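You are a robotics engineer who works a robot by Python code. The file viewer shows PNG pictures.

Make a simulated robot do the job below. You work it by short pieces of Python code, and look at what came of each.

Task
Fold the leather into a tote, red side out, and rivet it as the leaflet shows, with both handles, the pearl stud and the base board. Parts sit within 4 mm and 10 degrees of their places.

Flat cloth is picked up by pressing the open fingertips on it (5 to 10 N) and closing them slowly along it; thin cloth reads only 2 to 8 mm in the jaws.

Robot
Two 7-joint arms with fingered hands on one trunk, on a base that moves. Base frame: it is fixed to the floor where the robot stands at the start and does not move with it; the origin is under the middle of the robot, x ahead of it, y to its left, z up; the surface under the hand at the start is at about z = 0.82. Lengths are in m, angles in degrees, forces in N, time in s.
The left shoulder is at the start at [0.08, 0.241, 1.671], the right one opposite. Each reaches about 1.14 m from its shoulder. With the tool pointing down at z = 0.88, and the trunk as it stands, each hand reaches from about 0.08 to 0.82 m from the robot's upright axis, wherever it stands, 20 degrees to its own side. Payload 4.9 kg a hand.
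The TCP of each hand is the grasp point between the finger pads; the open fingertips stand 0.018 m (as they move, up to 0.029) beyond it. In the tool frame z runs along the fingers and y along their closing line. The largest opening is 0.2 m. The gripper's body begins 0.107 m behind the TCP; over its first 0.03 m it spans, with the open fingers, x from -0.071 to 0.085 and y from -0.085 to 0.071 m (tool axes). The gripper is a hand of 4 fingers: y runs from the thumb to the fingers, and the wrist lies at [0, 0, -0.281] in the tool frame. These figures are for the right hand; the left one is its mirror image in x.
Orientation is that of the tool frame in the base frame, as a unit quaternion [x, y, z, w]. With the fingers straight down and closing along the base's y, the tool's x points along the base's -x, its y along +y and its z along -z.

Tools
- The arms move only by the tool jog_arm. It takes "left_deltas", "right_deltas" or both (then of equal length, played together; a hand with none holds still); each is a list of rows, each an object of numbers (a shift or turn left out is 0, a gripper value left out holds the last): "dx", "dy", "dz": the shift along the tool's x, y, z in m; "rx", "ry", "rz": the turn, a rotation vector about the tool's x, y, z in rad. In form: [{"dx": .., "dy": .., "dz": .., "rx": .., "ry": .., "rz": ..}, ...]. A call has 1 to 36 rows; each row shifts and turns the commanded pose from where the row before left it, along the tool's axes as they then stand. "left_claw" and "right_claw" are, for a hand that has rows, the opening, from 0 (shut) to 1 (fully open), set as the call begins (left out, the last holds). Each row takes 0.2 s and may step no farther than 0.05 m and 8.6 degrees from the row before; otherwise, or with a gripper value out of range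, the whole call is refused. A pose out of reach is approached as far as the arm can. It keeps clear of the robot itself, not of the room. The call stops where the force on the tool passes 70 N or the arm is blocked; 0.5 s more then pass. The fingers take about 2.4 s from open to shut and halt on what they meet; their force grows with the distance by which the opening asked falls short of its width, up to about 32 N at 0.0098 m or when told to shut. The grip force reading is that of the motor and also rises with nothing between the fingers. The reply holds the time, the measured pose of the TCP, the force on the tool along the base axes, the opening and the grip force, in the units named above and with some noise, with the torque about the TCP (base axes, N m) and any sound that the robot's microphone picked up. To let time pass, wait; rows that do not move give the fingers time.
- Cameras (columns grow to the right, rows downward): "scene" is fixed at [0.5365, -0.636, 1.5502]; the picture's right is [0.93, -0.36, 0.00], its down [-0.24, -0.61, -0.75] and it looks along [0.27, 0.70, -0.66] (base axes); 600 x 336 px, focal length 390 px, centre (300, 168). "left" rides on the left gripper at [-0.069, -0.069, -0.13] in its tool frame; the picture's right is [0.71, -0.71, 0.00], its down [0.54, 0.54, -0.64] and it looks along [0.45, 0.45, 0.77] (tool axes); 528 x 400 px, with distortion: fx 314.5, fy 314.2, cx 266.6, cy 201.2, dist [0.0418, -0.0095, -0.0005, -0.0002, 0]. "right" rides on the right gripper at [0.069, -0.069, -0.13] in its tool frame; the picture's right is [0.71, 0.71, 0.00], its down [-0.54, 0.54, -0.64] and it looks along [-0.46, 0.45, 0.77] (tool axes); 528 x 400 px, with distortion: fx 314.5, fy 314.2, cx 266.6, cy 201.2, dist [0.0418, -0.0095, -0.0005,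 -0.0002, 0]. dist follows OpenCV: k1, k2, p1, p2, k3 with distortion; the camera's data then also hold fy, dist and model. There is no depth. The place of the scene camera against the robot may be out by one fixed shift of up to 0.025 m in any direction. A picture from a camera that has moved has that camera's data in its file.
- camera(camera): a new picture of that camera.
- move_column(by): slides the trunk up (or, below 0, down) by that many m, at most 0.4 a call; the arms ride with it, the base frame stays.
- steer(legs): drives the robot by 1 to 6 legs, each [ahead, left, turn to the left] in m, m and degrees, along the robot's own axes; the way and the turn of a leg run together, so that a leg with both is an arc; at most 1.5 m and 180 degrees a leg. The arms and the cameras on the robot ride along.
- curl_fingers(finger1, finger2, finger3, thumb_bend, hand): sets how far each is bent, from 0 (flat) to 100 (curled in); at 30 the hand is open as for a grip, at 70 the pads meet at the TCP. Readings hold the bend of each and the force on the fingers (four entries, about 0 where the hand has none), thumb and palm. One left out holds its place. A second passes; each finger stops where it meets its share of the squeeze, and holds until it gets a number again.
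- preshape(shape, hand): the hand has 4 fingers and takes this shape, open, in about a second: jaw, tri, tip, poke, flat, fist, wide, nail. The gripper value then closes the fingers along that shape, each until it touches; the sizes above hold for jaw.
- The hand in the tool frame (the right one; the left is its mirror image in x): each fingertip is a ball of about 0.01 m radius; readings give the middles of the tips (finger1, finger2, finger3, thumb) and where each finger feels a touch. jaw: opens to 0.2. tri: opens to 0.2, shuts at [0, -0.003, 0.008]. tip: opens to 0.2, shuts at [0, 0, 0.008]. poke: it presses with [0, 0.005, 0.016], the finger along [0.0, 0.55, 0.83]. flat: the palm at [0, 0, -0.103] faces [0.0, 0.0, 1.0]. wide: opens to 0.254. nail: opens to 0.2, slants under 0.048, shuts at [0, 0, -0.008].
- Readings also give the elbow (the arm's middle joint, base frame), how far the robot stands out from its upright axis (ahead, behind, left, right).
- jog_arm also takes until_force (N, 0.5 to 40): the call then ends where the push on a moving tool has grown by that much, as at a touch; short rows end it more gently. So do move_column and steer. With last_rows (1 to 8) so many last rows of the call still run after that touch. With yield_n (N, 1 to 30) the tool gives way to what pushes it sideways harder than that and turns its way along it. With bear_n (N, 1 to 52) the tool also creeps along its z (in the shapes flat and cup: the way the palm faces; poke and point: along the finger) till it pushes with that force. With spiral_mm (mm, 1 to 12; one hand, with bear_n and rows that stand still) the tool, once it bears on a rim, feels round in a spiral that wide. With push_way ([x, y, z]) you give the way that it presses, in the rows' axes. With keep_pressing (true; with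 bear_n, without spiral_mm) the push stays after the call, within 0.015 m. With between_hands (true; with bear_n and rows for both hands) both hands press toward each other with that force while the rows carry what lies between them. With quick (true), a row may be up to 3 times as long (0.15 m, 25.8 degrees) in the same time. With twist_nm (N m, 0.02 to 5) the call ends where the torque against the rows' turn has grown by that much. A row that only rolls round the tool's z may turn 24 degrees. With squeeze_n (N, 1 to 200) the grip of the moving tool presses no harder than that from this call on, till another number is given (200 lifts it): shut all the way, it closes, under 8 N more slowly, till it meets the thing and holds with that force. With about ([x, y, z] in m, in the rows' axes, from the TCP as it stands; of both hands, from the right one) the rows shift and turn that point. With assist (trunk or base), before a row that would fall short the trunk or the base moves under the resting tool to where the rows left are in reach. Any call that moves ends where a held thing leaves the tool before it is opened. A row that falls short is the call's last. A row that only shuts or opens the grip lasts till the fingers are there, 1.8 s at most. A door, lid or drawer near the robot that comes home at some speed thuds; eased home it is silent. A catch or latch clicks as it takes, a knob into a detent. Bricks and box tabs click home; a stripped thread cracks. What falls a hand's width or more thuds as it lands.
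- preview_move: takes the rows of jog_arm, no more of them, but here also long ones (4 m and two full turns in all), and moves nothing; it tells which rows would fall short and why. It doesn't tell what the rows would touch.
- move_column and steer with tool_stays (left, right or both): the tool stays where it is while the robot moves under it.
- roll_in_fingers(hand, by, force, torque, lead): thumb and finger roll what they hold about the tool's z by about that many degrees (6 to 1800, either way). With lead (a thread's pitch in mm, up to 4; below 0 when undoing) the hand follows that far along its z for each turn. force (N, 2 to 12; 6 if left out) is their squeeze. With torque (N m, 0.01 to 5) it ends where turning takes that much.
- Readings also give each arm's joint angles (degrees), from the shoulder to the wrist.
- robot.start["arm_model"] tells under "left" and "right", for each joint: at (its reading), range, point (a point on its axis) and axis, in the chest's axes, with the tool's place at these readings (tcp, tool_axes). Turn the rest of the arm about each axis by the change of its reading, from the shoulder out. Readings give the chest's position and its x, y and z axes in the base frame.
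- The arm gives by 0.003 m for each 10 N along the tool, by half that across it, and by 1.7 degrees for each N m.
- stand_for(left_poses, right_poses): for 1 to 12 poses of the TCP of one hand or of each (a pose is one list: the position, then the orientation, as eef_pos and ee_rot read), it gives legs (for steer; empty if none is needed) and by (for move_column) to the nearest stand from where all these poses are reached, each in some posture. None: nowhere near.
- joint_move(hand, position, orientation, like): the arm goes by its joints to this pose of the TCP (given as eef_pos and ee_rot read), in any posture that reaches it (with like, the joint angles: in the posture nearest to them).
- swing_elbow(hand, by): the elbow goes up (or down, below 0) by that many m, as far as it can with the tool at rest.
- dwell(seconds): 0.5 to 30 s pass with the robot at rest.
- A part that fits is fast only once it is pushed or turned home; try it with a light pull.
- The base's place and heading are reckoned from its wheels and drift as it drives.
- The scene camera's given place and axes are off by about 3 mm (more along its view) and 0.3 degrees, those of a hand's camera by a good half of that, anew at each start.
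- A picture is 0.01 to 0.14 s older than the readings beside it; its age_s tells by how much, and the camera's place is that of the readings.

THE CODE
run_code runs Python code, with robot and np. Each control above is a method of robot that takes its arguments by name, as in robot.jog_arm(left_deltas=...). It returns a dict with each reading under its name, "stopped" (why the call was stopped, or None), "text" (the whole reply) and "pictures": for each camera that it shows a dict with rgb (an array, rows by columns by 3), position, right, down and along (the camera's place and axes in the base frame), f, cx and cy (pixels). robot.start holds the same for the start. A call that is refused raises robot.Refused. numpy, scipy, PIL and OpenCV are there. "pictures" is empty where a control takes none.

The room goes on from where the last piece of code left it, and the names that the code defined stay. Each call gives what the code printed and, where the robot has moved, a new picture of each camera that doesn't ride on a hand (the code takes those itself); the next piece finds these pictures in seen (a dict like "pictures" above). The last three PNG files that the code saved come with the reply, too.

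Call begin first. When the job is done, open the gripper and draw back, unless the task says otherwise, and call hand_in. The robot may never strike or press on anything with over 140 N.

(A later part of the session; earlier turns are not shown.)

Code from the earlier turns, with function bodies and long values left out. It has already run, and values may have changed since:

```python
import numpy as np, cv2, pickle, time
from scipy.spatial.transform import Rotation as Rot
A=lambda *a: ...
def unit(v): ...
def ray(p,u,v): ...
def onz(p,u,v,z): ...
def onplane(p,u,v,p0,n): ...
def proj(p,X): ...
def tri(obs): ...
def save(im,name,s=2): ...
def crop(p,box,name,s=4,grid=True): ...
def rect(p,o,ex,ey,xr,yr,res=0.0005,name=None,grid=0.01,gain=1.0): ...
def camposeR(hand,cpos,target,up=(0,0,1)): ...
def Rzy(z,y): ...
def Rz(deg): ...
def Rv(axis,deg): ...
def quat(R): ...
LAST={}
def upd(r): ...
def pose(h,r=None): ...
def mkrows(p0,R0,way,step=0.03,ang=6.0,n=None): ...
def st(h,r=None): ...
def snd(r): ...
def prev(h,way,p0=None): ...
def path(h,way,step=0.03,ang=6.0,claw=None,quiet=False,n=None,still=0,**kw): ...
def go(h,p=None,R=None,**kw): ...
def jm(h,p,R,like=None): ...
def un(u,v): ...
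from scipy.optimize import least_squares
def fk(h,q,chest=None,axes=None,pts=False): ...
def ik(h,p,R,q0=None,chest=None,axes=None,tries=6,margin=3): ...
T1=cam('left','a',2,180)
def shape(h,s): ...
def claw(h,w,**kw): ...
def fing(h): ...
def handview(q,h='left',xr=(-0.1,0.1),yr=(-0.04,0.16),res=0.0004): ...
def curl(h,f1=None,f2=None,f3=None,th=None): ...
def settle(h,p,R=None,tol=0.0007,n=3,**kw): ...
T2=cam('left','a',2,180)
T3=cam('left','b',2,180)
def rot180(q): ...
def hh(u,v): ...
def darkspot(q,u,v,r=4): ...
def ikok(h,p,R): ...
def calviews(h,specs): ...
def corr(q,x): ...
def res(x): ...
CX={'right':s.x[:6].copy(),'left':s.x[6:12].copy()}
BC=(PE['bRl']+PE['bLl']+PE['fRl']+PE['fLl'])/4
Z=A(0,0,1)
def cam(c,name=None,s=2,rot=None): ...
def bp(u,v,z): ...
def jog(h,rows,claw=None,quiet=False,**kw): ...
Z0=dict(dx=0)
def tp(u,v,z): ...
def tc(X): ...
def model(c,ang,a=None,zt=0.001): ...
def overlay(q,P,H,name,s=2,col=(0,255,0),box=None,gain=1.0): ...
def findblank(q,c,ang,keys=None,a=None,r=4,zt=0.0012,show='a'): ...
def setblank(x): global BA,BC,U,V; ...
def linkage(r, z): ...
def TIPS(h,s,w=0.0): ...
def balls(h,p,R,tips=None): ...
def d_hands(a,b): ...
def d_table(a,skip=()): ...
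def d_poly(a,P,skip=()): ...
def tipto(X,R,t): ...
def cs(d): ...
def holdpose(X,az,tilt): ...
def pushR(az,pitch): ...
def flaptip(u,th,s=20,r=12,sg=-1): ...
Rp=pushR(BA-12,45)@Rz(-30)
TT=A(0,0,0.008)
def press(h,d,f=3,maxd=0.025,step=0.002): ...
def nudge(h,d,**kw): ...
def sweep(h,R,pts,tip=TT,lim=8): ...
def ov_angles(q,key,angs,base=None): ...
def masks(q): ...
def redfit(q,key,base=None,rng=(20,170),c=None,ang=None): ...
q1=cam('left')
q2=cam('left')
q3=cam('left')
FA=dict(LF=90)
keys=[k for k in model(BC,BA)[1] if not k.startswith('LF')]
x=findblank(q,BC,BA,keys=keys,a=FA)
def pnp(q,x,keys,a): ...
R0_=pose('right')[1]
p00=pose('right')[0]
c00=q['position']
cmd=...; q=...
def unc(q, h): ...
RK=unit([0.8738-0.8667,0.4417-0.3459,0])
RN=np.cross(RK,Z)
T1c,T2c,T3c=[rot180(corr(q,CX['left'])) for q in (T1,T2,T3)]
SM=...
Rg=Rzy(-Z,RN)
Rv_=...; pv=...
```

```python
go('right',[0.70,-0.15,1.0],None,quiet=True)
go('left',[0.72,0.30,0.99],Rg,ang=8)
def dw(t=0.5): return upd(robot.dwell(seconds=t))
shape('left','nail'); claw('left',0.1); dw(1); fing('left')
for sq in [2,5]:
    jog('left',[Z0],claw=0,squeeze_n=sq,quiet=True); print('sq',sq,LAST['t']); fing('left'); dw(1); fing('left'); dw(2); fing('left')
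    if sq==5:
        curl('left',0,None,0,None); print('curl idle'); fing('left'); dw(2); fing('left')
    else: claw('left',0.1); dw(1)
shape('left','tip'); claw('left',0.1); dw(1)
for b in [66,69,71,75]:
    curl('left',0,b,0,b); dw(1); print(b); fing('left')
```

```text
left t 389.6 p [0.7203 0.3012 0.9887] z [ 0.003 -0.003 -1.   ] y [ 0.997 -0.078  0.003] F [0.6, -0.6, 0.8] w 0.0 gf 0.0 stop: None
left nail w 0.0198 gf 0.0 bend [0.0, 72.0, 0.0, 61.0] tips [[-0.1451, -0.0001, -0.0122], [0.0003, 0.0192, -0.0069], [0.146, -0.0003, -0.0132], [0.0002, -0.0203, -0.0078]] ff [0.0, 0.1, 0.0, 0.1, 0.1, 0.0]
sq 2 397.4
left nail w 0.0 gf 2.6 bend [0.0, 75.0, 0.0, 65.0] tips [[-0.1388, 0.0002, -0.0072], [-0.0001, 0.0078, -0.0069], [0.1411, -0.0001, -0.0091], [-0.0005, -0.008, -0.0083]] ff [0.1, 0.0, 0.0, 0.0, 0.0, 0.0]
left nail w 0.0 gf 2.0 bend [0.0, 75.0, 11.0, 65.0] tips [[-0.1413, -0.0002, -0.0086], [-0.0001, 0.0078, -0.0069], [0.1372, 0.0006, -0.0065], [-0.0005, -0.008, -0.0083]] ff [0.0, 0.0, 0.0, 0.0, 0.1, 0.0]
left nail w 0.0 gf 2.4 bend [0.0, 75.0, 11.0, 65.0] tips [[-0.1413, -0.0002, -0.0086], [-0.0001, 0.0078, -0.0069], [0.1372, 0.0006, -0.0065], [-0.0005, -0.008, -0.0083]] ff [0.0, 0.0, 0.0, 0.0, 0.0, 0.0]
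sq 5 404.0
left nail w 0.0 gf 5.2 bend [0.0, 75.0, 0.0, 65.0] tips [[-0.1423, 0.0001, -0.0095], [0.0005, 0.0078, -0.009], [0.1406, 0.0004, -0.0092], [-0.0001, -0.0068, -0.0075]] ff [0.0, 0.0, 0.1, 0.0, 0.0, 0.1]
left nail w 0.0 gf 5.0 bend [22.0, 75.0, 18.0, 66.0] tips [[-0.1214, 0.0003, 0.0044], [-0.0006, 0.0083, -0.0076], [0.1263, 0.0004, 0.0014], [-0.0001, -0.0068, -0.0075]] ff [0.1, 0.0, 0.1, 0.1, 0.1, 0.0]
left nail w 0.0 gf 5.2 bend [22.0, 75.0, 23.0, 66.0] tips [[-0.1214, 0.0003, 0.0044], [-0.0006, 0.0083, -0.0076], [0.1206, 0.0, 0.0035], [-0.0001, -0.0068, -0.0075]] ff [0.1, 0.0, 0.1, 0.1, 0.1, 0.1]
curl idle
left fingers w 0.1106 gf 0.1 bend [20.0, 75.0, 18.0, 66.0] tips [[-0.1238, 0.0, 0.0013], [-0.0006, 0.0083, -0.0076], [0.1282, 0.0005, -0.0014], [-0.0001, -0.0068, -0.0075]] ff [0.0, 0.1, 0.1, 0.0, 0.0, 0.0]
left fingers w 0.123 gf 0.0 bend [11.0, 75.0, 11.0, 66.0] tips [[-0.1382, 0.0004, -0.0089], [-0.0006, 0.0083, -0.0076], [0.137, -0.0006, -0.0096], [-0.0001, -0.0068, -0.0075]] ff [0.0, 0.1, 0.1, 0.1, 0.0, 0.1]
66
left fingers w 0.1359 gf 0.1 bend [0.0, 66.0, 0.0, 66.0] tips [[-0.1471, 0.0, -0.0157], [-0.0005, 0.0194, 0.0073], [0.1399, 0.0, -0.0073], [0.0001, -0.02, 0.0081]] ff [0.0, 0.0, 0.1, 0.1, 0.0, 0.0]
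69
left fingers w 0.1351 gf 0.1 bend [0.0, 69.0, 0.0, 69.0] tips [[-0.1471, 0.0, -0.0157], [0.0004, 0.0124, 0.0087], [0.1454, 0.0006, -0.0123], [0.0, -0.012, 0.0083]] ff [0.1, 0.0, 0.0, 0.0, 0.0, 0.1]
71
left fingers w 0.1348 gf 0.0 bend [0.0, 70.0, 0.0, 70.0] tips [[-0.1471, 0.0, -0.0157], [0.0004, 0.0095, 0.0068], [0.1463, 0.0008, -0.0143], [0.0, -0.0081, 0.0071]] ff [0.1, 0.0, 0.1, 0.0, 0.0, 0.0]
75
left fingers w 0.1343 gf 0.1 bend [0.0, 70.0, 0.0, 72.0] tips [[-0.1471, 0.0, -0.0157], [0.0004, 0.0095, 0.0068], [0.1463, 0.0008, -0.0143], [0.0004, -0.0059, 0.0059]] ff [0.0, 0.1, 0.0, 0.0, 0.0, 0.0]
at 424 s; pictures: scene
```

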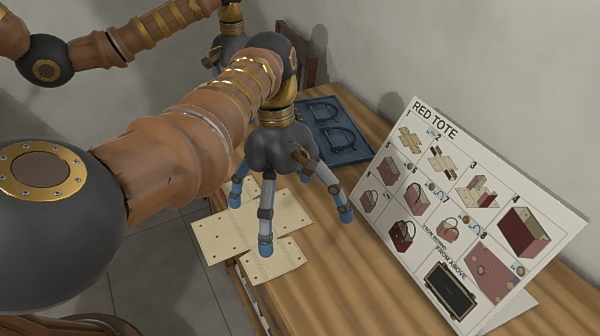

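```python
shape('left','tip'); claw('left',0.11); shape('right','fist')
go('left',[0.80,0.33,0.95],Rg,quiet=True)
r=upd(robot.move_column(by=-0.14,tool_stays='both')); print(LAST['chest position'],r['stopped'])
go('left',SM[3]+[0,0,0.035],Rg,step=0.02); fing('left')
pv,Rv_=camposeR('right',[0.70,0.09,0.90],[0.866,0.346,0.925],up=(0,0,-1))
print(pv,d_hands(balls('left',SM[3],Rg,TIPS('left','tipsq',0.02)),balls('right',pv,Rv_,TIPS('right','fist'))),d_table(balls('right',pv,Rv_,TIPS('right','fist'))),d_poly(balls('right',pv,Rv_,TIPS('right','fist')),model(BC,BA,FA)[0]))
print(prev('right',[(pv+[0,-0.05,0.06],Rv_),(pv,Rv_)]))
q=cam('left','a')
```

```text
[0.0078, -0.0001, 1.4252] None
left t 435.3 p [0.8646 0.3458 0.875 ] z [-0.003  0.    -1.   ] y [ 0.997 -0.076 -0.003] F [0.4, 0.6, 0.8] w 0.0207 gf 0.0 stop: None
left tip w 0.0207 gf 0.0 bend [0.0, 66.0, 0.0, 66.0] tips [[-0.1455, 0.0002, -0.0132], [0.0002, 0.0204, 0.0076], [0.1432, -0.0003, -0.0101], [0.0005, -0.0204, 0.009]] ff [0.1, 0.0, 0.0, 0.1, 0.1, 0.1]
[0.7884 0.2263 0.9044] (25, 'cam', 'f2.1') (58, 'cam') (56, 'cam', 'LB')
every row is in reach
right fingertips at the last pose, as now bent (base frame): [[0.778, 0.211, 0.906], [0.782, 0.218, 0.917], [0.79, 0.208, 0.911], [0.772, 0.206, 0.926]]
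at 435 s; pictures: scene, a.png
```

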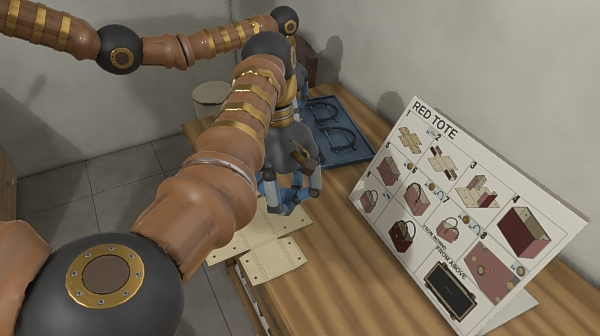

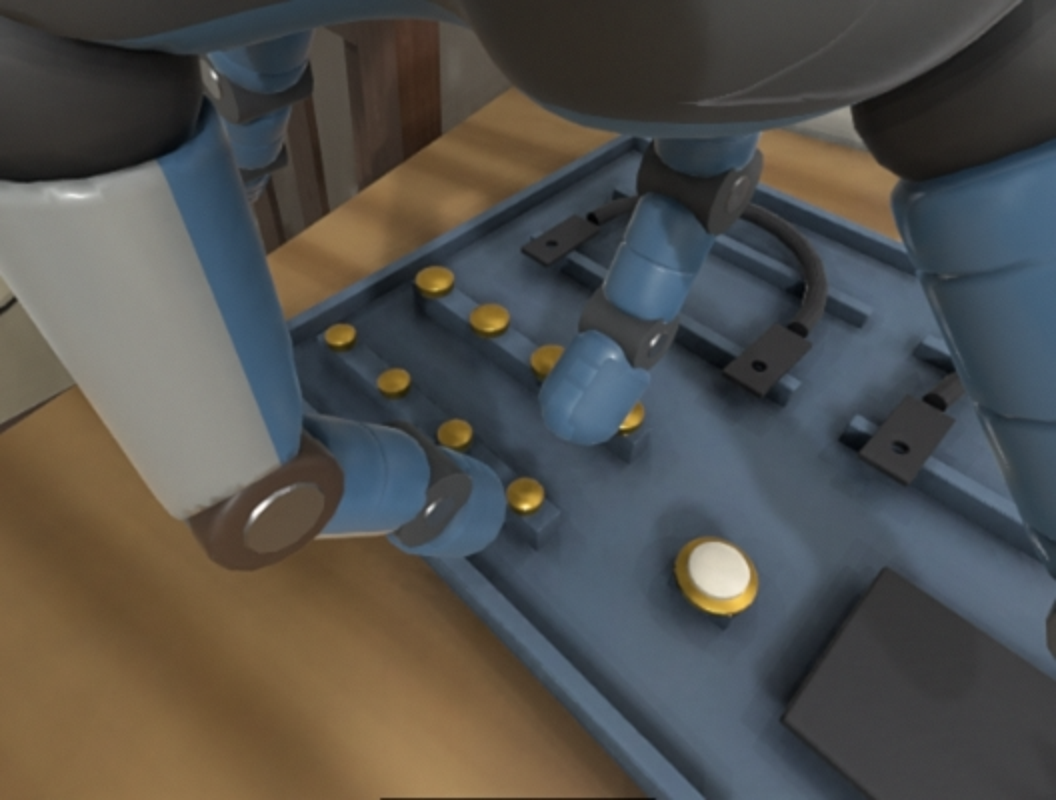

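```python
h6=r'''
c40,s40=np.cos(np.radians(40)),np.sin(np.radians(40)); r2=np.sqrt(.5)
MN={'right':(A(0.069,-0.069,-0.13),np.stack([A(r2,r2,0),A(-r2*c40,r2*c40,-s40),A(-r2*s40,r2*s40,c40)],1)),
    'left':(A(-0.069,-0.069,-0.13),np.stack([A(r2,-r2,0),A(r2*c40,r2*c40,-s40),A(r2*s40,r2*s40,c40)],1))}
def cam(c,name=None,s=2,rot=None,n=1):
    ps=[robot.camera(camera=c)['pictures'][c] for i in range(n)]; p=dict(ps[-1])
    if n>1: p['rgb']=np.round(np.mean([x['rgb'] for x in ps],0)).astype(np.uint8)
    if c in CX:
        M=np.stack([p['right'],p['down'],p['along']],1); U_,_,Vt=np.linalg.svd(M); M=U_@Vt
        Rt=M@MN[c][1].T; pt=p['position']-Rt@MN[c][0]
        p=corr(p,CX[c]); p['tp']=pt; p['tR']=Rt; p['h']=c
        if (rot is None and p['down'][2]>0) or rot==180: p=rot180(p)
    if name: save(p['rgb'],name,s)
    return p
def intool(q,X): return (A(X)-q['tp'])@q['tR']
def fromtool(q,t): return q['tp']+np.array(t,float)@q['tR'].T
def goldmask(q):
    g=q['rgb'].astype(float)+1; r,gg,b=g[...,0],g[...,1],g[...,2]
    return np.clip((gg/b-1.25)/0.5,0,1)*(r>gg)
def blob(m,uv,r):
    n,lab,stt,cen=cv2.connectedComponentsWithStats((m>0.5).astype(np.uint8))
    best=None
    for i in range(1,n):
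        d=np.linalg.norm(cen[i]-uv)
        if d<r and stt[i,4]>12 and (best is None or stt[i,4]>stt[best,4]): best=i
    if best is None: return None,0
    k=(lab==best).astype(np.uint8); cn=max(cv2.findContours(k,cv2.RETR_EXTERNAL,cv2.CHAIN_APPROX_NONE)[0],key=len); k=np.zeros_like(k); cv2.fillConvexPoly(k,cv2.convexHull(cn),1)
    w=np.maximum(m*cv2.dilate(k,np.ones((3,3),np.uint8)),cv2.erode(k,np.ones((3,3),np.uint8))); yy,xx=np.nonzero(w)
    return A((w[yy,xx]*xx).sum()/w.sum(),(w[yy,xx]*yy).sum()/w.sum()),w.sum()
def mv(h,d,n=None,step=0.004,still=2,**kw):
    """relative move by base-frame vector d (m), no use of noisy position"""
    R0=pose(h)[1]; d=A(d); n=n or max(1,int(np.ceil(np.linalg.norm(d)/step))); v=R0.T@d/n
    return jog(h,[dict(dx=float(v[0]),dy=float(v[1]),dz=float(v[2]))]*n+[Z0]*still,**kw)
'''
open('/workdir/h6.py','w').write(h6); exec(h6)
path('right',[(pv+[0,-0.05,0.06],Rv_),(pv,Rv_)],ang=8)
q=cam('left'); m=goldmask(q); cen=[blob(m,proj(q,X-[0,0,0.002]),9) for X in SM]; print(cen)
for zz in [0.838,0.840,0.842]:
    X=[onz(q,*c[0],zz) for c in cen]; print(zz,[round(1000*np.linalg.norm(X[i+1]-X[i]),2) for i in range(3)],intool(q,X[3])*1000)
qr=cam('right','a'); c4=blob(goldmask(qr),proj(qr,SM[3]),9); print(c4)
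```

```text
right t 439.6 p [0.789  0.2252 0.9037] z [ 0.44   0.688 -0.577] y [-0.374  0.724  0.579] F [0.1, 0.9, 0.3] w 0.0001 gf 0.0 stop: None
[(array([170.7252, 168.42  ]), np.float64(160.22742865047104)), (array([197.5293, 191.4721]), np.float64(182.85162605429633)), (array([228.0816, 217.272 ]), np.float64(198.71364883551672)), (array([263.0816, 248.0915]), np.float64(260.5650100495797))]
0.838 [np.float64(32.06), np.float64(31.76), np.float64(32.19)] [ 0.1773  0.4379 35.8875]
0.84 [np.float64(31.67), np.float64(31.37), np.float64(31.8)] [-0.6633 -0.4279 33.8852]
0.842 [np.float64(31.28), np.float64(30.98), np.float64(31.41)] [-1.5038 -1.2937 31.8829]
(array([259.2562, 287.892 ]), np.float64(70.07746565115347))
at 440 s; pictures: scene, a.png
```

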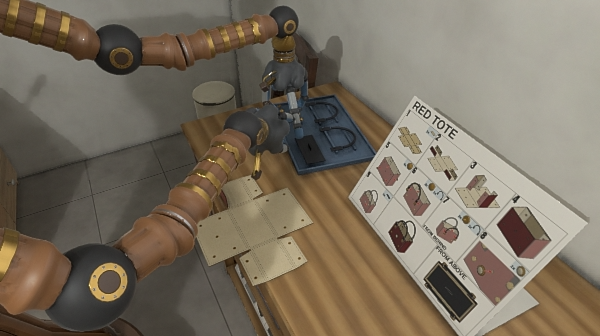

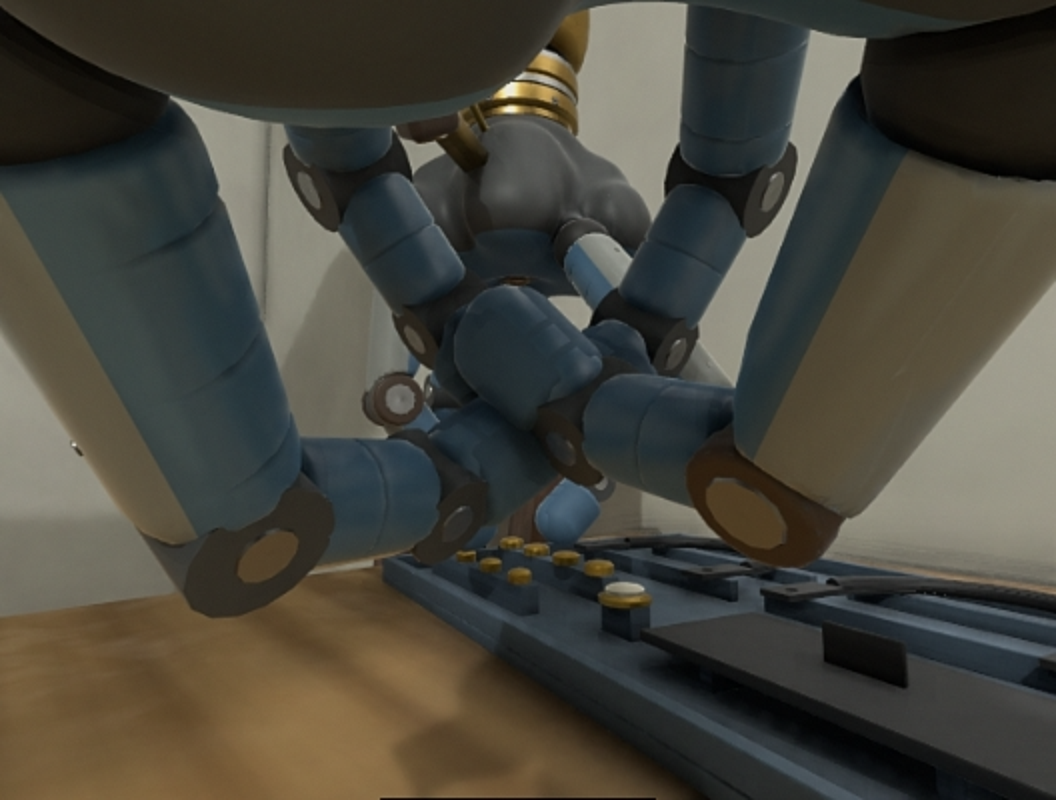

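```python
pv,Rv_=camposeR('right',[0.71,0.09,0.875],[0.866,0.346,0.93],up=(0,0,-1)); go('right',pv,Rv_,step=0.01,until_force=4)
def rackfit(q,pts,use,dz=-0.003):
    m=goldmask(q); ob=[]
    for i in use:
        c,a=blob(m,proj(q,pts[i]+[0,0,dz]),10)
        if c is not None: ob.append((i,c))
    f=lambda y: np.concatenate([proj(q,pts[i]+[0,0,dz]+y)-c for i,c in ob])
    s=least_squares(f,np.zeros(3),x_scale=0.001); return s.x+[0,0,dz],np.round(s.fun,1)
cS=np.mean(SM,0); SM=[cS+RK*0.032*(1.5-i) for i in range(4)]
mv('left',[0,0,-0.017],until_force=3); q=cam('left'); e,r_=rackfit(q,SM,[0,1,2,3]); t=intool(q,SM[3]+e); print(e,r_,t*1000)
crop(q,(150,130,400,320),'a'); crop(cam('right'),(180,240,380,380),'b',s=5)
```

```text
right t 440.5 p [0.7937 0.2284 0.8964] z [ 0.452  0.74  -0.499] y [-0.417  0.669  0.615] F [0.2, -0.6, -0.8] w 0.0001 gf 0.2 stop: None
left t 442.7 p [0.8669 0.3467 0.8595] z [ 0.001  0.001 -1.   ] y [ 0.997 -0.078  0.001] F [0.3, -0.4, 0.3] w 0.0207 gf 0.1 stop: None
[-0.0005 -0.     -0.0039] [-0.5  0.6 -0.1  0.1  0.  -0.1  0.4 -0.5] [-0.0069 -1.5272 20.3387]
at 443 s; pictures: scene, a.png, b.png
```

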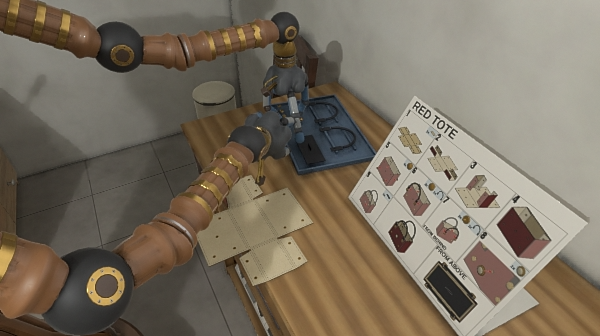

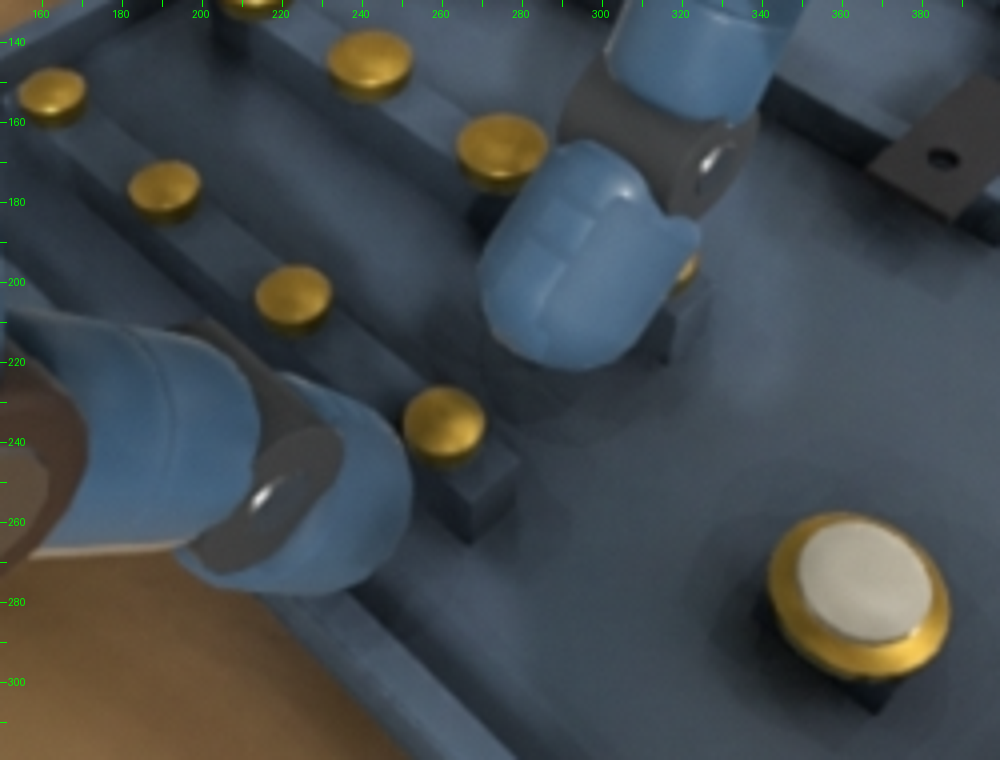

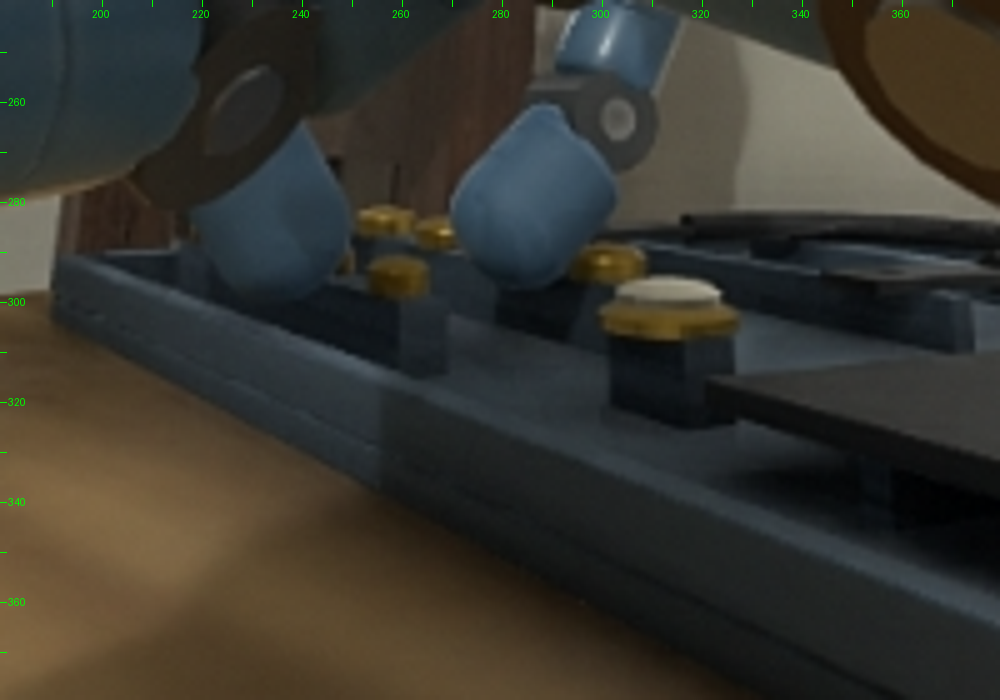

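```python
claw('left',0.085)
R0_=pose('left')[1]; mv('left',R0_@(t-[0,0,0.012]),step=0.002,until_force=2)
q=cam('left'); e,r_=rackfit(q,SM,[0,1,2]); print(intool(q,SM[3]+e)*1000)
jog('left',[Z0]*3,claw=0,squeeze_n=4); fing('left'); dw(1); fing('left')
q=cam('left'); crop(q,(200,150,340,280),'a',s=6); crop(cam('right'),(210,250,330,340),'b',s=7)
```

```text
left t 445.2 p [0.8658 0.3468 0.8507] z [ 0.  0. -1.] y [ 0.997 -0.078  0.   ] F [-0.7, 0.1, 0.0] w 0.0169 gf 0.1 stop: None
[ 1.2612 -0.3392 12.3335]
left t 446.7 p [0.8657 0.3468 0.8506] z [ 0.  0. -1.] y [ 0.997 -0.078  0.   ] F [-1.5, -0.1, 0.2] w 0.0058 gf 4.4 stop: None
left tip w 0.0058 gf 4.4 bend [16.0, 69.0, 17.0, 69.0] tips [[-0.1298, -0.0004, 0.0002], [0.0001, 0.0131, 0.009], [0.1287, -0.0001, -0.0015], [0.0, -0.013, 0.0083]] ff [0.1, 4.7, 0.0, 0.0, 5.1, 0.0]
left tip w 0.0057 gf 3.9 bend [14.0, 69.0, 18.0, 69.0] tips [[-0.1325, -0.0002, -0.0005], [0.0001, 0.0131, 0.009], [0.1278, -0.0005, 0.001], [0.0, -0.013, 0.0083]] ff [0.1, 4.5, 0.0, 0.0, 4.8, 0.0]
at 448 s; pictures: scene, a.png, b.png
```

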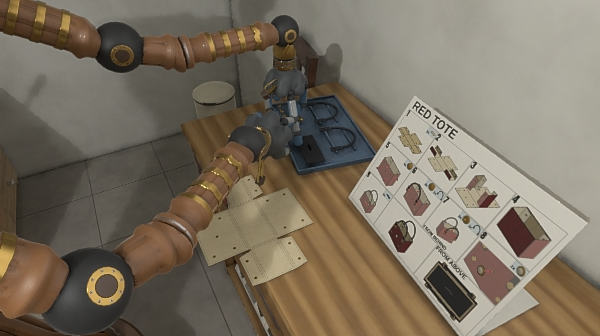

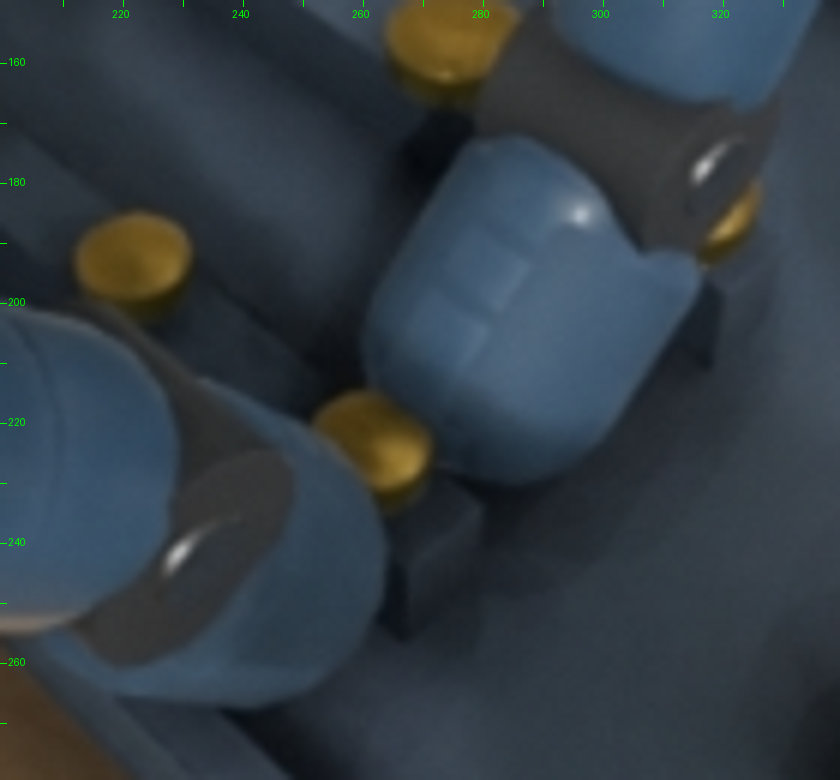

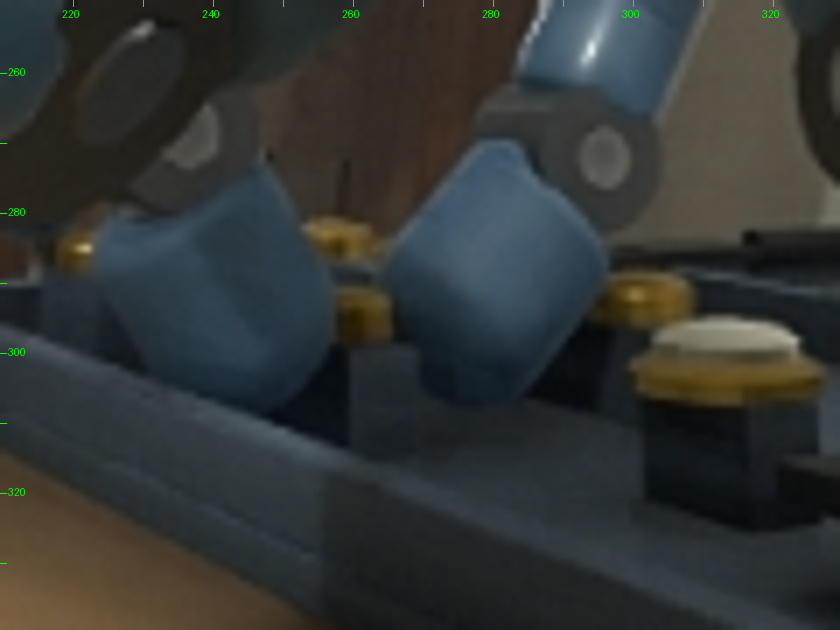

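```python
qgrip=q
mv('left',[0,0,0.006],step=0.002); fing('left'); a=cam('right')
mv('left',[0,0,0.010],step=0.002); fing('left'); b=cam('right',n=3)
crop(a,(210,245,330,325),'a',s=7); crop(b,(210,245,330,325),'b',s=7); crop(cam('left'),(200,150,340,280),'c',s=6)
```

```text
left t 448.9 p [0.8663 0.3471 0.8572] z [ 0.  0. -1.] y [ 0.997 -0.078  0.   ] F [0.1, 0.2, 0.3] w 0.0052 gf 3.8 stop: None
left tip w 0.0052 gf 3.8 bend [14.0, 69.0, 18.0, 69.0] tips [[-0.1325, -0.0002, -0.0005], [0.0001, 0.0131, 0.009], [0.1275, 0.0006, 0.0003], [0.0, -0.013, 0.0083]] ff [0.1, 4.8, 0.0, 0.1, 4.8, 0.0]
left t 450.7 p [0.8653 0.3475 0.868 ] z [ 0.001  0.001 -1.   ] y [ 0.997 -0.078  0.001] F [1.0, -0.1, 0.7] w 0.0052 gf 3.6 stop: None
left tip w 0.0052 gf 3.6 bend [14.0, 69.0, 18.0, 69.0] tips [[-0.1325, -0.0002, -0.0005], [0.0001, 0.0131, 0.009], [0.1275, 0.0006, 0.0003], [0.0, -0.013, 0.0083]] ff [0.1, 4.9, 0.1, 0.1, 4.8, 0.0]
at 451 s; pictures: scene, a.png, b.png, c.png
```

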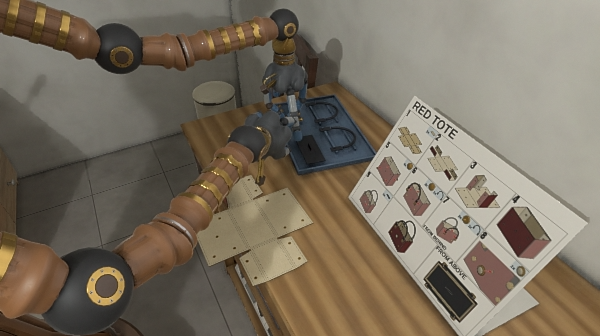

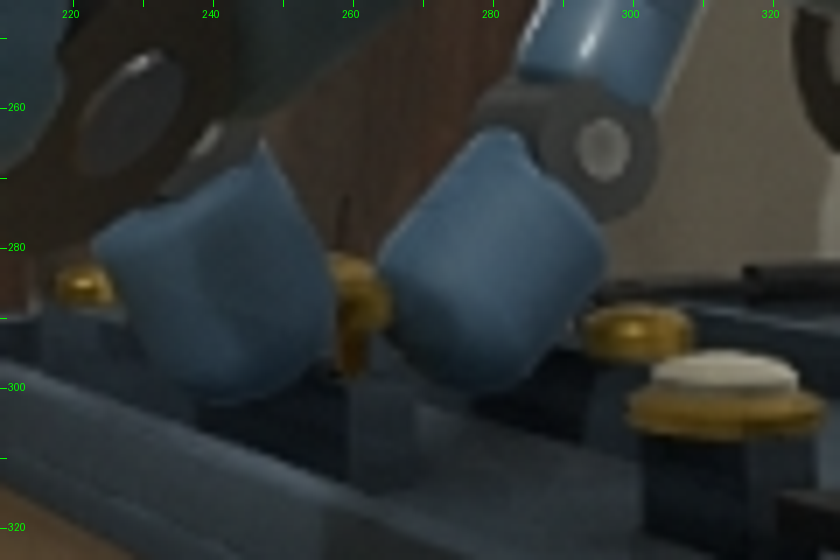

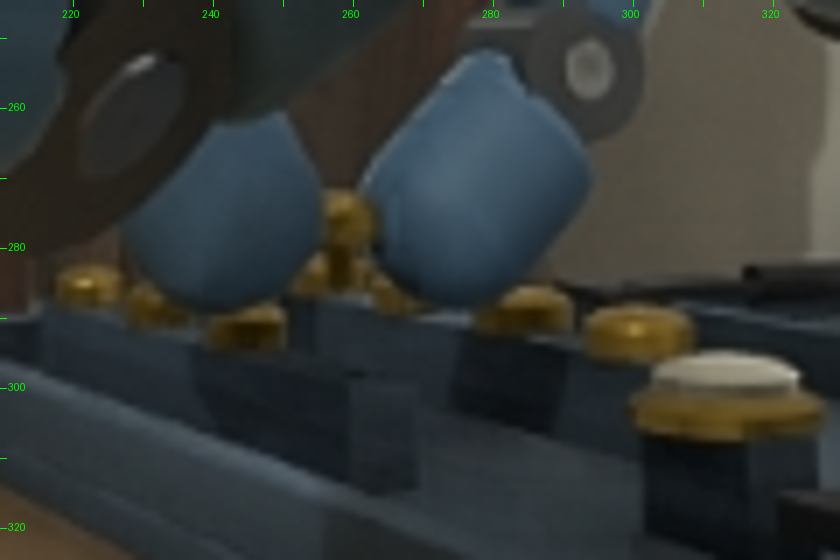

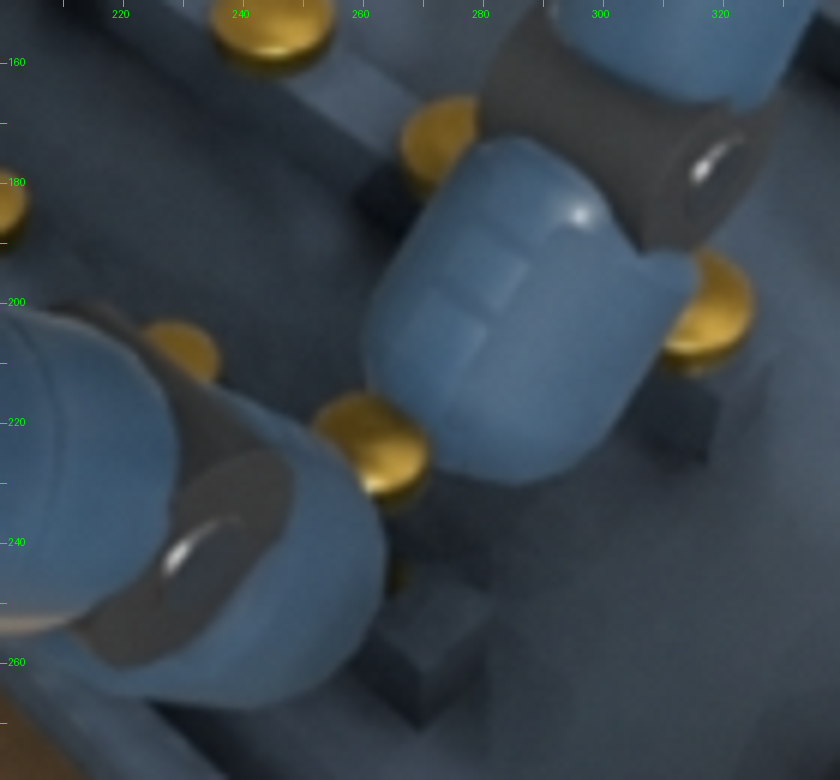

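```python
e,r_=rackfit(qgrip,SM,[1,2]); q=cam('left'); 
BG=[tri(o)[0] for o in ([(T1c,*hh(238,431)),(T2c,*hh(348,563))],[(T1c,*hh(426,463)),(T2c,*hh(663,571)),(T3c,*hh(294,573))])]
cB=np.mean(BG,0); BG=[cB+RK*0.032*(1.5-i) for i in range(4)]; PL=tri([(T1c,*hh(526,531)),(T2c,*hh(902,605)),(T3c,*hh(460,605))])[0]
LM=SM+BG+[PL]
def pearlmask(q):
    g=q['rgb'].astype(float)+1; return np.maximum(goldmask(q),np.clip((g[...,0]/g[...,2]-0.9)/0.15,0,1))
def rackfit(q,use,dz=-0.003):
    m=pearlmask(q); ob=[]
    for i in use:
        c,a=blob(m,proj(q,LM[i]+[0,0,dz]),10)
        if c is not None: ob.append((i,c))
    f=lambda y: np.concatenate([proj(q,LM[i]+[0,0,dz]+y)-c for i,c in ob])
    s=least_squares(f,np.zeros(3),x_scale=0.001); return s.x+[0,0,dz],np.round(s.fun,1)
use=[4,5,8]
e,r_=rackfit(qgrip,use); t0=intool(qgrip,LM[3]+e); print(t0*1000,r_)
for dz in [0.008,0.0]:
    q=cam('left'); e,r_=rackfit(q,use); t=intool(q,LM[3]+e); print(t*1000,r_)
    mv('left',q['tR']@(t-t0-[0,0,dz]),step=0.0015,until_force=2)
q=cam('left'); e,r_=rackfit(q,use); t=intool(q,LM[3]+e); print(t*1000,r_); fing('left')
crop(cam('right'),(210,245,330,325),'a',s=7); crop(q,(200,150,340,280),'b',s=6)
```

```text
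[-0.3842 -2.1215 10.4097] [-0.9  1.  -1.   0.9  1.3 -1.3]
[-2.0724 -1.3025 26.5365] [-0.8  0.9 -0.8  0.7  1.1 -1.1]
left t 452.6 p [0.8651 0.346  0.8596] z [ 0.001  0.001 -1.   ] y [ 0.997 -0.078  0.001] F [-0.4, -0.3, 0.0] w 0.0052 gf 4.0 stop: None
[ 0.5211 -1.954  18.2433] [-0.8  1.  -0.9  0.7  1.1 -1.1]
left t 454.0 p [0.8661 0.3461 0.8561] z [ 0.  0. -1.] y [ 0.997 -0.078  0.   ] F [-0.6, -0.3, -0.2] w 0.0052 gf 4.0 stop: stopped in row 4 (left hand): the force on the tool changed by as much as was asked; the commanded pose now lies on the row's line, as far along as the tool got
[ 0.5421 -2.4598 15.7363] [-0.9  1.1 -1.   0.8  1.3 -1.3]
left tip w 0.0052 gf 4.0 bend [14.0, 69.0, 18.0, 69.0] tips [[-0.1325, -0.0002, -0.0005], [0.0001, 0.0131, 0.009], [0.1275, 0.0006, 0.0003], [0.0, -0.013, 0.0083]] ff [0.0, 4.8, 0.0, 0.0, 4.9, 0.0]
at 454 s; pictures: scene, a.png, b.png
```

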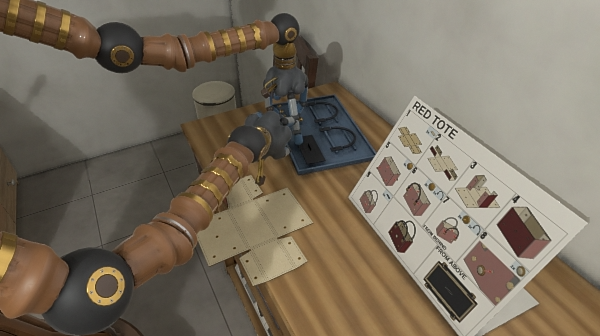

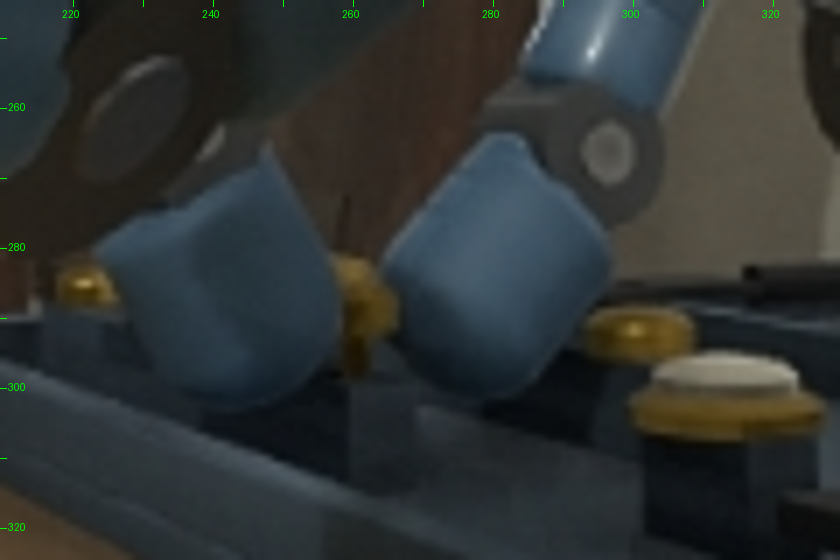

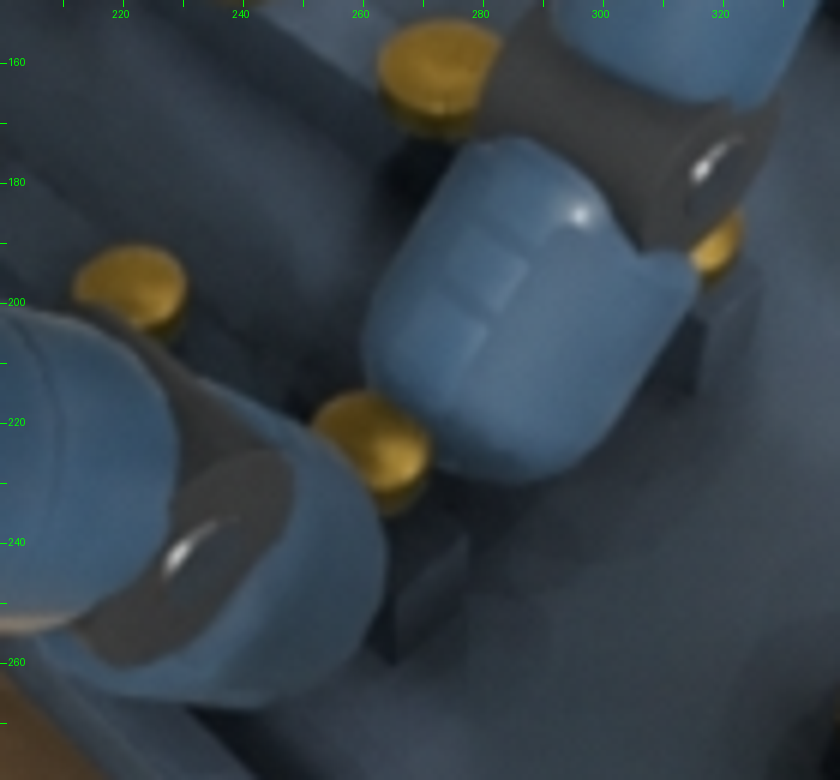

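```python
for it in range(3):
    q=cam('left'); e,r_=rackfit(q,use); t=intool(q,LM[3]+e); d=t-t0; print(d*1000)
    if np.linalg.norm(d[:2])<0.0004: break
    d[2]=-0.0005 if it==0 else 0; mv('left',q['tR']@d,quiet=True)
mv('left',[0,0,-0.0058],step=0.001,until_force=2)
q=cam('left'); e,r_=rackfit(q,use); t=intool(q,LM[3]+e); print((t-t0)*1000); fing('left')
crop(cam('right'),(210,245,330,325),'a',s=7)
```

```text
[ 0.9365 -0.3387  5.3474]
[ 0.298  -0.1297  5.4377]
left t 456.5 p [0.8643 0.347  0.8512] z [ 0.001  0.001 -1.   ] y [ 0.997 -0.078  0.001] F [0.1, -0.1, 0.6] w 0.0045 gf 3.6 stop: None
[0.0142 0.613  0.2181]
left tip w 0.0045 gf 3.6 bend [14.0, 68.0, 19.0, 69.0] tips [[-0.1325, -0.0002, -0.0005], [0.0005, 0.0136, 0.0084], [0.1252, 0.0009, 0.0015], [0.0004, -0.0114, 0.0082]] ff [0.0, 4.8, 0.0, 0.0, 4.6, 0.1]
at 457 s; pictures: scene, a.png
```

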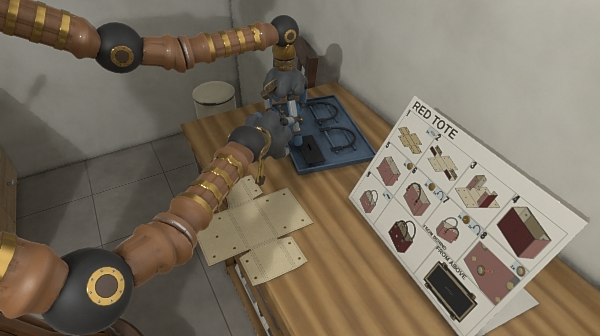

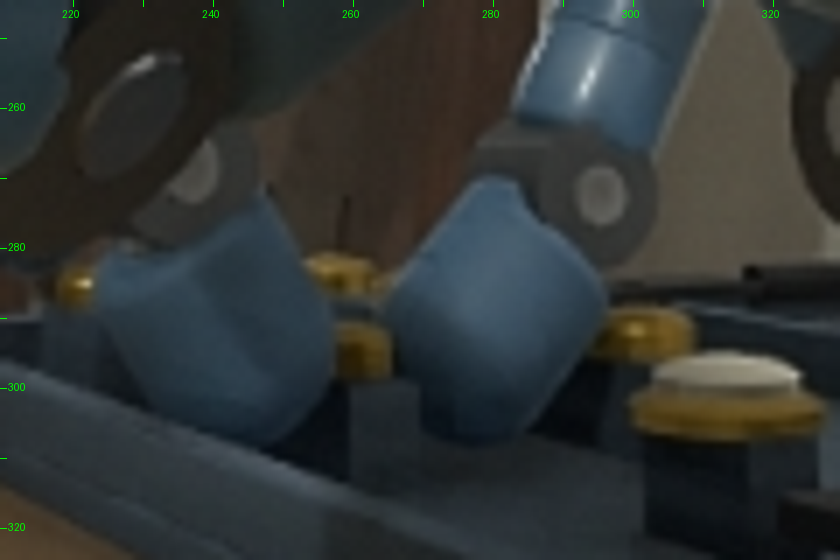

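```python
def servo(tt,use=use,i=3,n=3,tol=0.0004):
    for it in range(n):
        q=cam('left'); e,r_=rackfit(q,use); d=intool(q,LM[i]+e)-tt
        if np.linalg.norm(d)<tol: break
        mv('left',q['tR']@d,quiet=True)
    q=cam('left'); e,r_=rackfit(q,use); d=intool(q,LM[i]+e)-tt; print('servo err',np.round(d*1000,2)); return q
def cut(q,box,s): 
    x0,y0,x1,y1=box; return cv2.resize(q['rgb'][y0:y1,x0:x1],None,fx=s,fy=s,interpolation=cv2.INTER_CUBIC)
ims=[]
for up in [0.0025,0.0045]:
    claw('left',0.075); dw(0.5)
    servo(t0+[0,0,up])
    jog('left',[Z0]*3,claw=0,squeeze_n=4,quiet=True); dw(0.5); fing('left'); a=cut(cam('right'),(225,265,305,320),7)
    mv('left',[0,0,0.0035],step=0.001); dw(1); fing('left'); ims.append(np.hstack([a,cut(cam('right'),(225,265,305,320),7)]))
    mv('left',[0,0,-0.0035],step=0.001,quiet=True)
claw('left',0.075)
save(np.vstack(ims),'a',1)
```

```text
servo err [-0.59 -0.13  0.26]
left tip w 0.007 gf 3.8 bend [19.0, 69.0, 18.0, 68.0] tips [[-0.1257, 0.0003, 0.0015], [0.0002, 0.0134, 0.008], [0.1268, -0.0002, -0.0008], [-0.0002, -0.0123, 0.0082]] ff [0.0, 3.3, 0.0, 0.0, 3.7, 0.1]
left t 464.4 p [0.8667 0.346  0.8579] z [ 0.  0. -1.] y [ 0.997 -0.078  0.   ] F [-1.0, -0.1, 0.2] w 0.0073 gf 4.0 stop: None
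left tip w 0.0061 gf 4.3 bend [19.0, 71.0, 19.0, 69.0] tips [[-0.1257, 0.0003, 0.0015], [-0.0003, 0.0083, 0.0057], [0.1253, -0.0008, 0.001], [0.0001, -0.0098, 0.0057]] ff [0.0, 1.2, 0.1, 0.0, 1.4, 0.1]
servo err [ 0.23 -1.39  0.63]
left tip w 0.002 gf 3.9 bend [18.0, 71.0, 16.0, 70.0] tips [[-0.1272, 0.0007, 0.0], [-0.0004, 0.0091, 0.0065], [0.1289, 0.0003, 0.0013], [0.0002, -0.0111, 0.009]] ff [0.1, 2.2, 0.0, 0.0, 4.9, 0.0]
left t 476.0 p [0.8668 0.3447 0.8607] z [ 0.001  0.001 -1.   ] y [ 0.997 -0.078  0.001] F [0.0, 0.5, 1.1] w 0.0001 gf 3.7 stop: stopped in row 6 (left hand): the held thing left the tool; the commanded pose is now the measured one
left tip w 0.0001 gf 4.2 bend [19.0, 71.0, 14.0, 70.0] tips [[-0.1261, 0.0001, 0.001], [0.0, 0.0065, 0.0064], [0.131, -0.0004, -0.0011], [0.0006, -0.0077, 0.0071]] ff [0.0, 0.0, 0.1, 0.0, 0.0, 0.1]
at 481 s; pictures: scene, a.png
```

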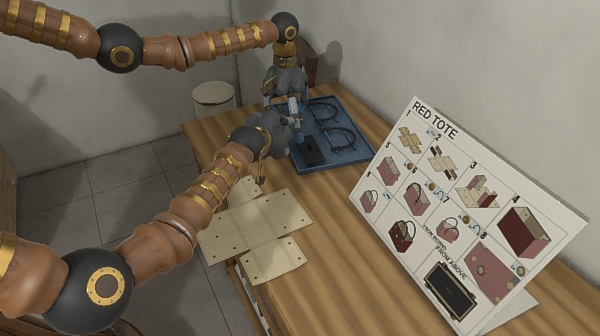

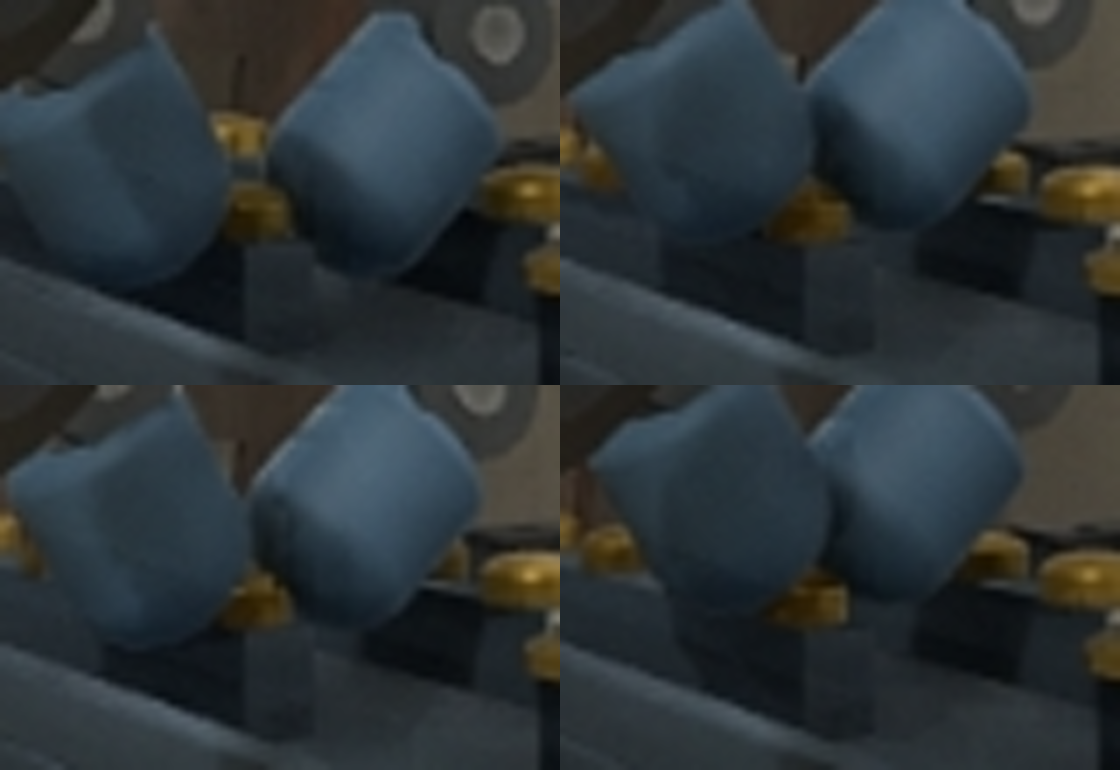

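```python
mv('left',[0,0,0.03],step=0.01,quiet=True); go('right',pose('right')[0]+[-0.03,-0.03,0],None,quiet=True)
shape('left','nail'); claw('left',0.085); dw(0.5)
Rn=Rz(-33)@Rg; Rn=Rn@Rv([0,1,0],2)
if (Rn@A(1,0,0))[2]<0: Rn=Rz(-33)@Rg@Rv([0,1,0],-2)
print(Rn[:,0],d_hands(balls('left',SM[3],Rn,TIPS('left','nail',0.02)),balls('right',*pose('right'))))
```

```text
[0.6048 0.7956 0.0349] (45, 'f1.1', 'f2.tip')
at 488 s; pictures: scene
```

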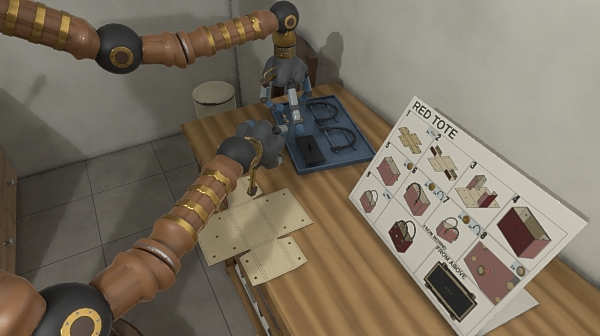

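```python
go('left',SM[3]+[0,0,0.012],Rn,step=0.01,ang=5,until_force=3); dw(0.5); fing('left')
q=cam('left'); overlay(q,{},{i:X-[0,0,0.003] for i,X in enumerate(LM)},'a'); crop(cam('right'),(200,230,340,340),'b',s=6)
```

```text
left t 490.3 p [0.8664 0.3489 0.8517] z [ 0.019  0.034 -0.999] y [ 0.795 -0.607 -0.006] F [0.0, 0.2, 1.2] w 0.0174 gf 0.1 stop: None
left nail w 0.0174 gf 0.0 bend [0.0, 72.0, 0.0, 61.0] tips [[-0.1448, -0.0002, -0.0111], [-0.0003, 0.0175, -0.0074], [0.146, -0.0001, -0.013], [-0.0006, -0.0173, -0.0078]] ff [0.0, 0.1, 0.0, 0.1, 0.1, 0.0]
at 491 s; pictures: scene, a.png, b.png
```

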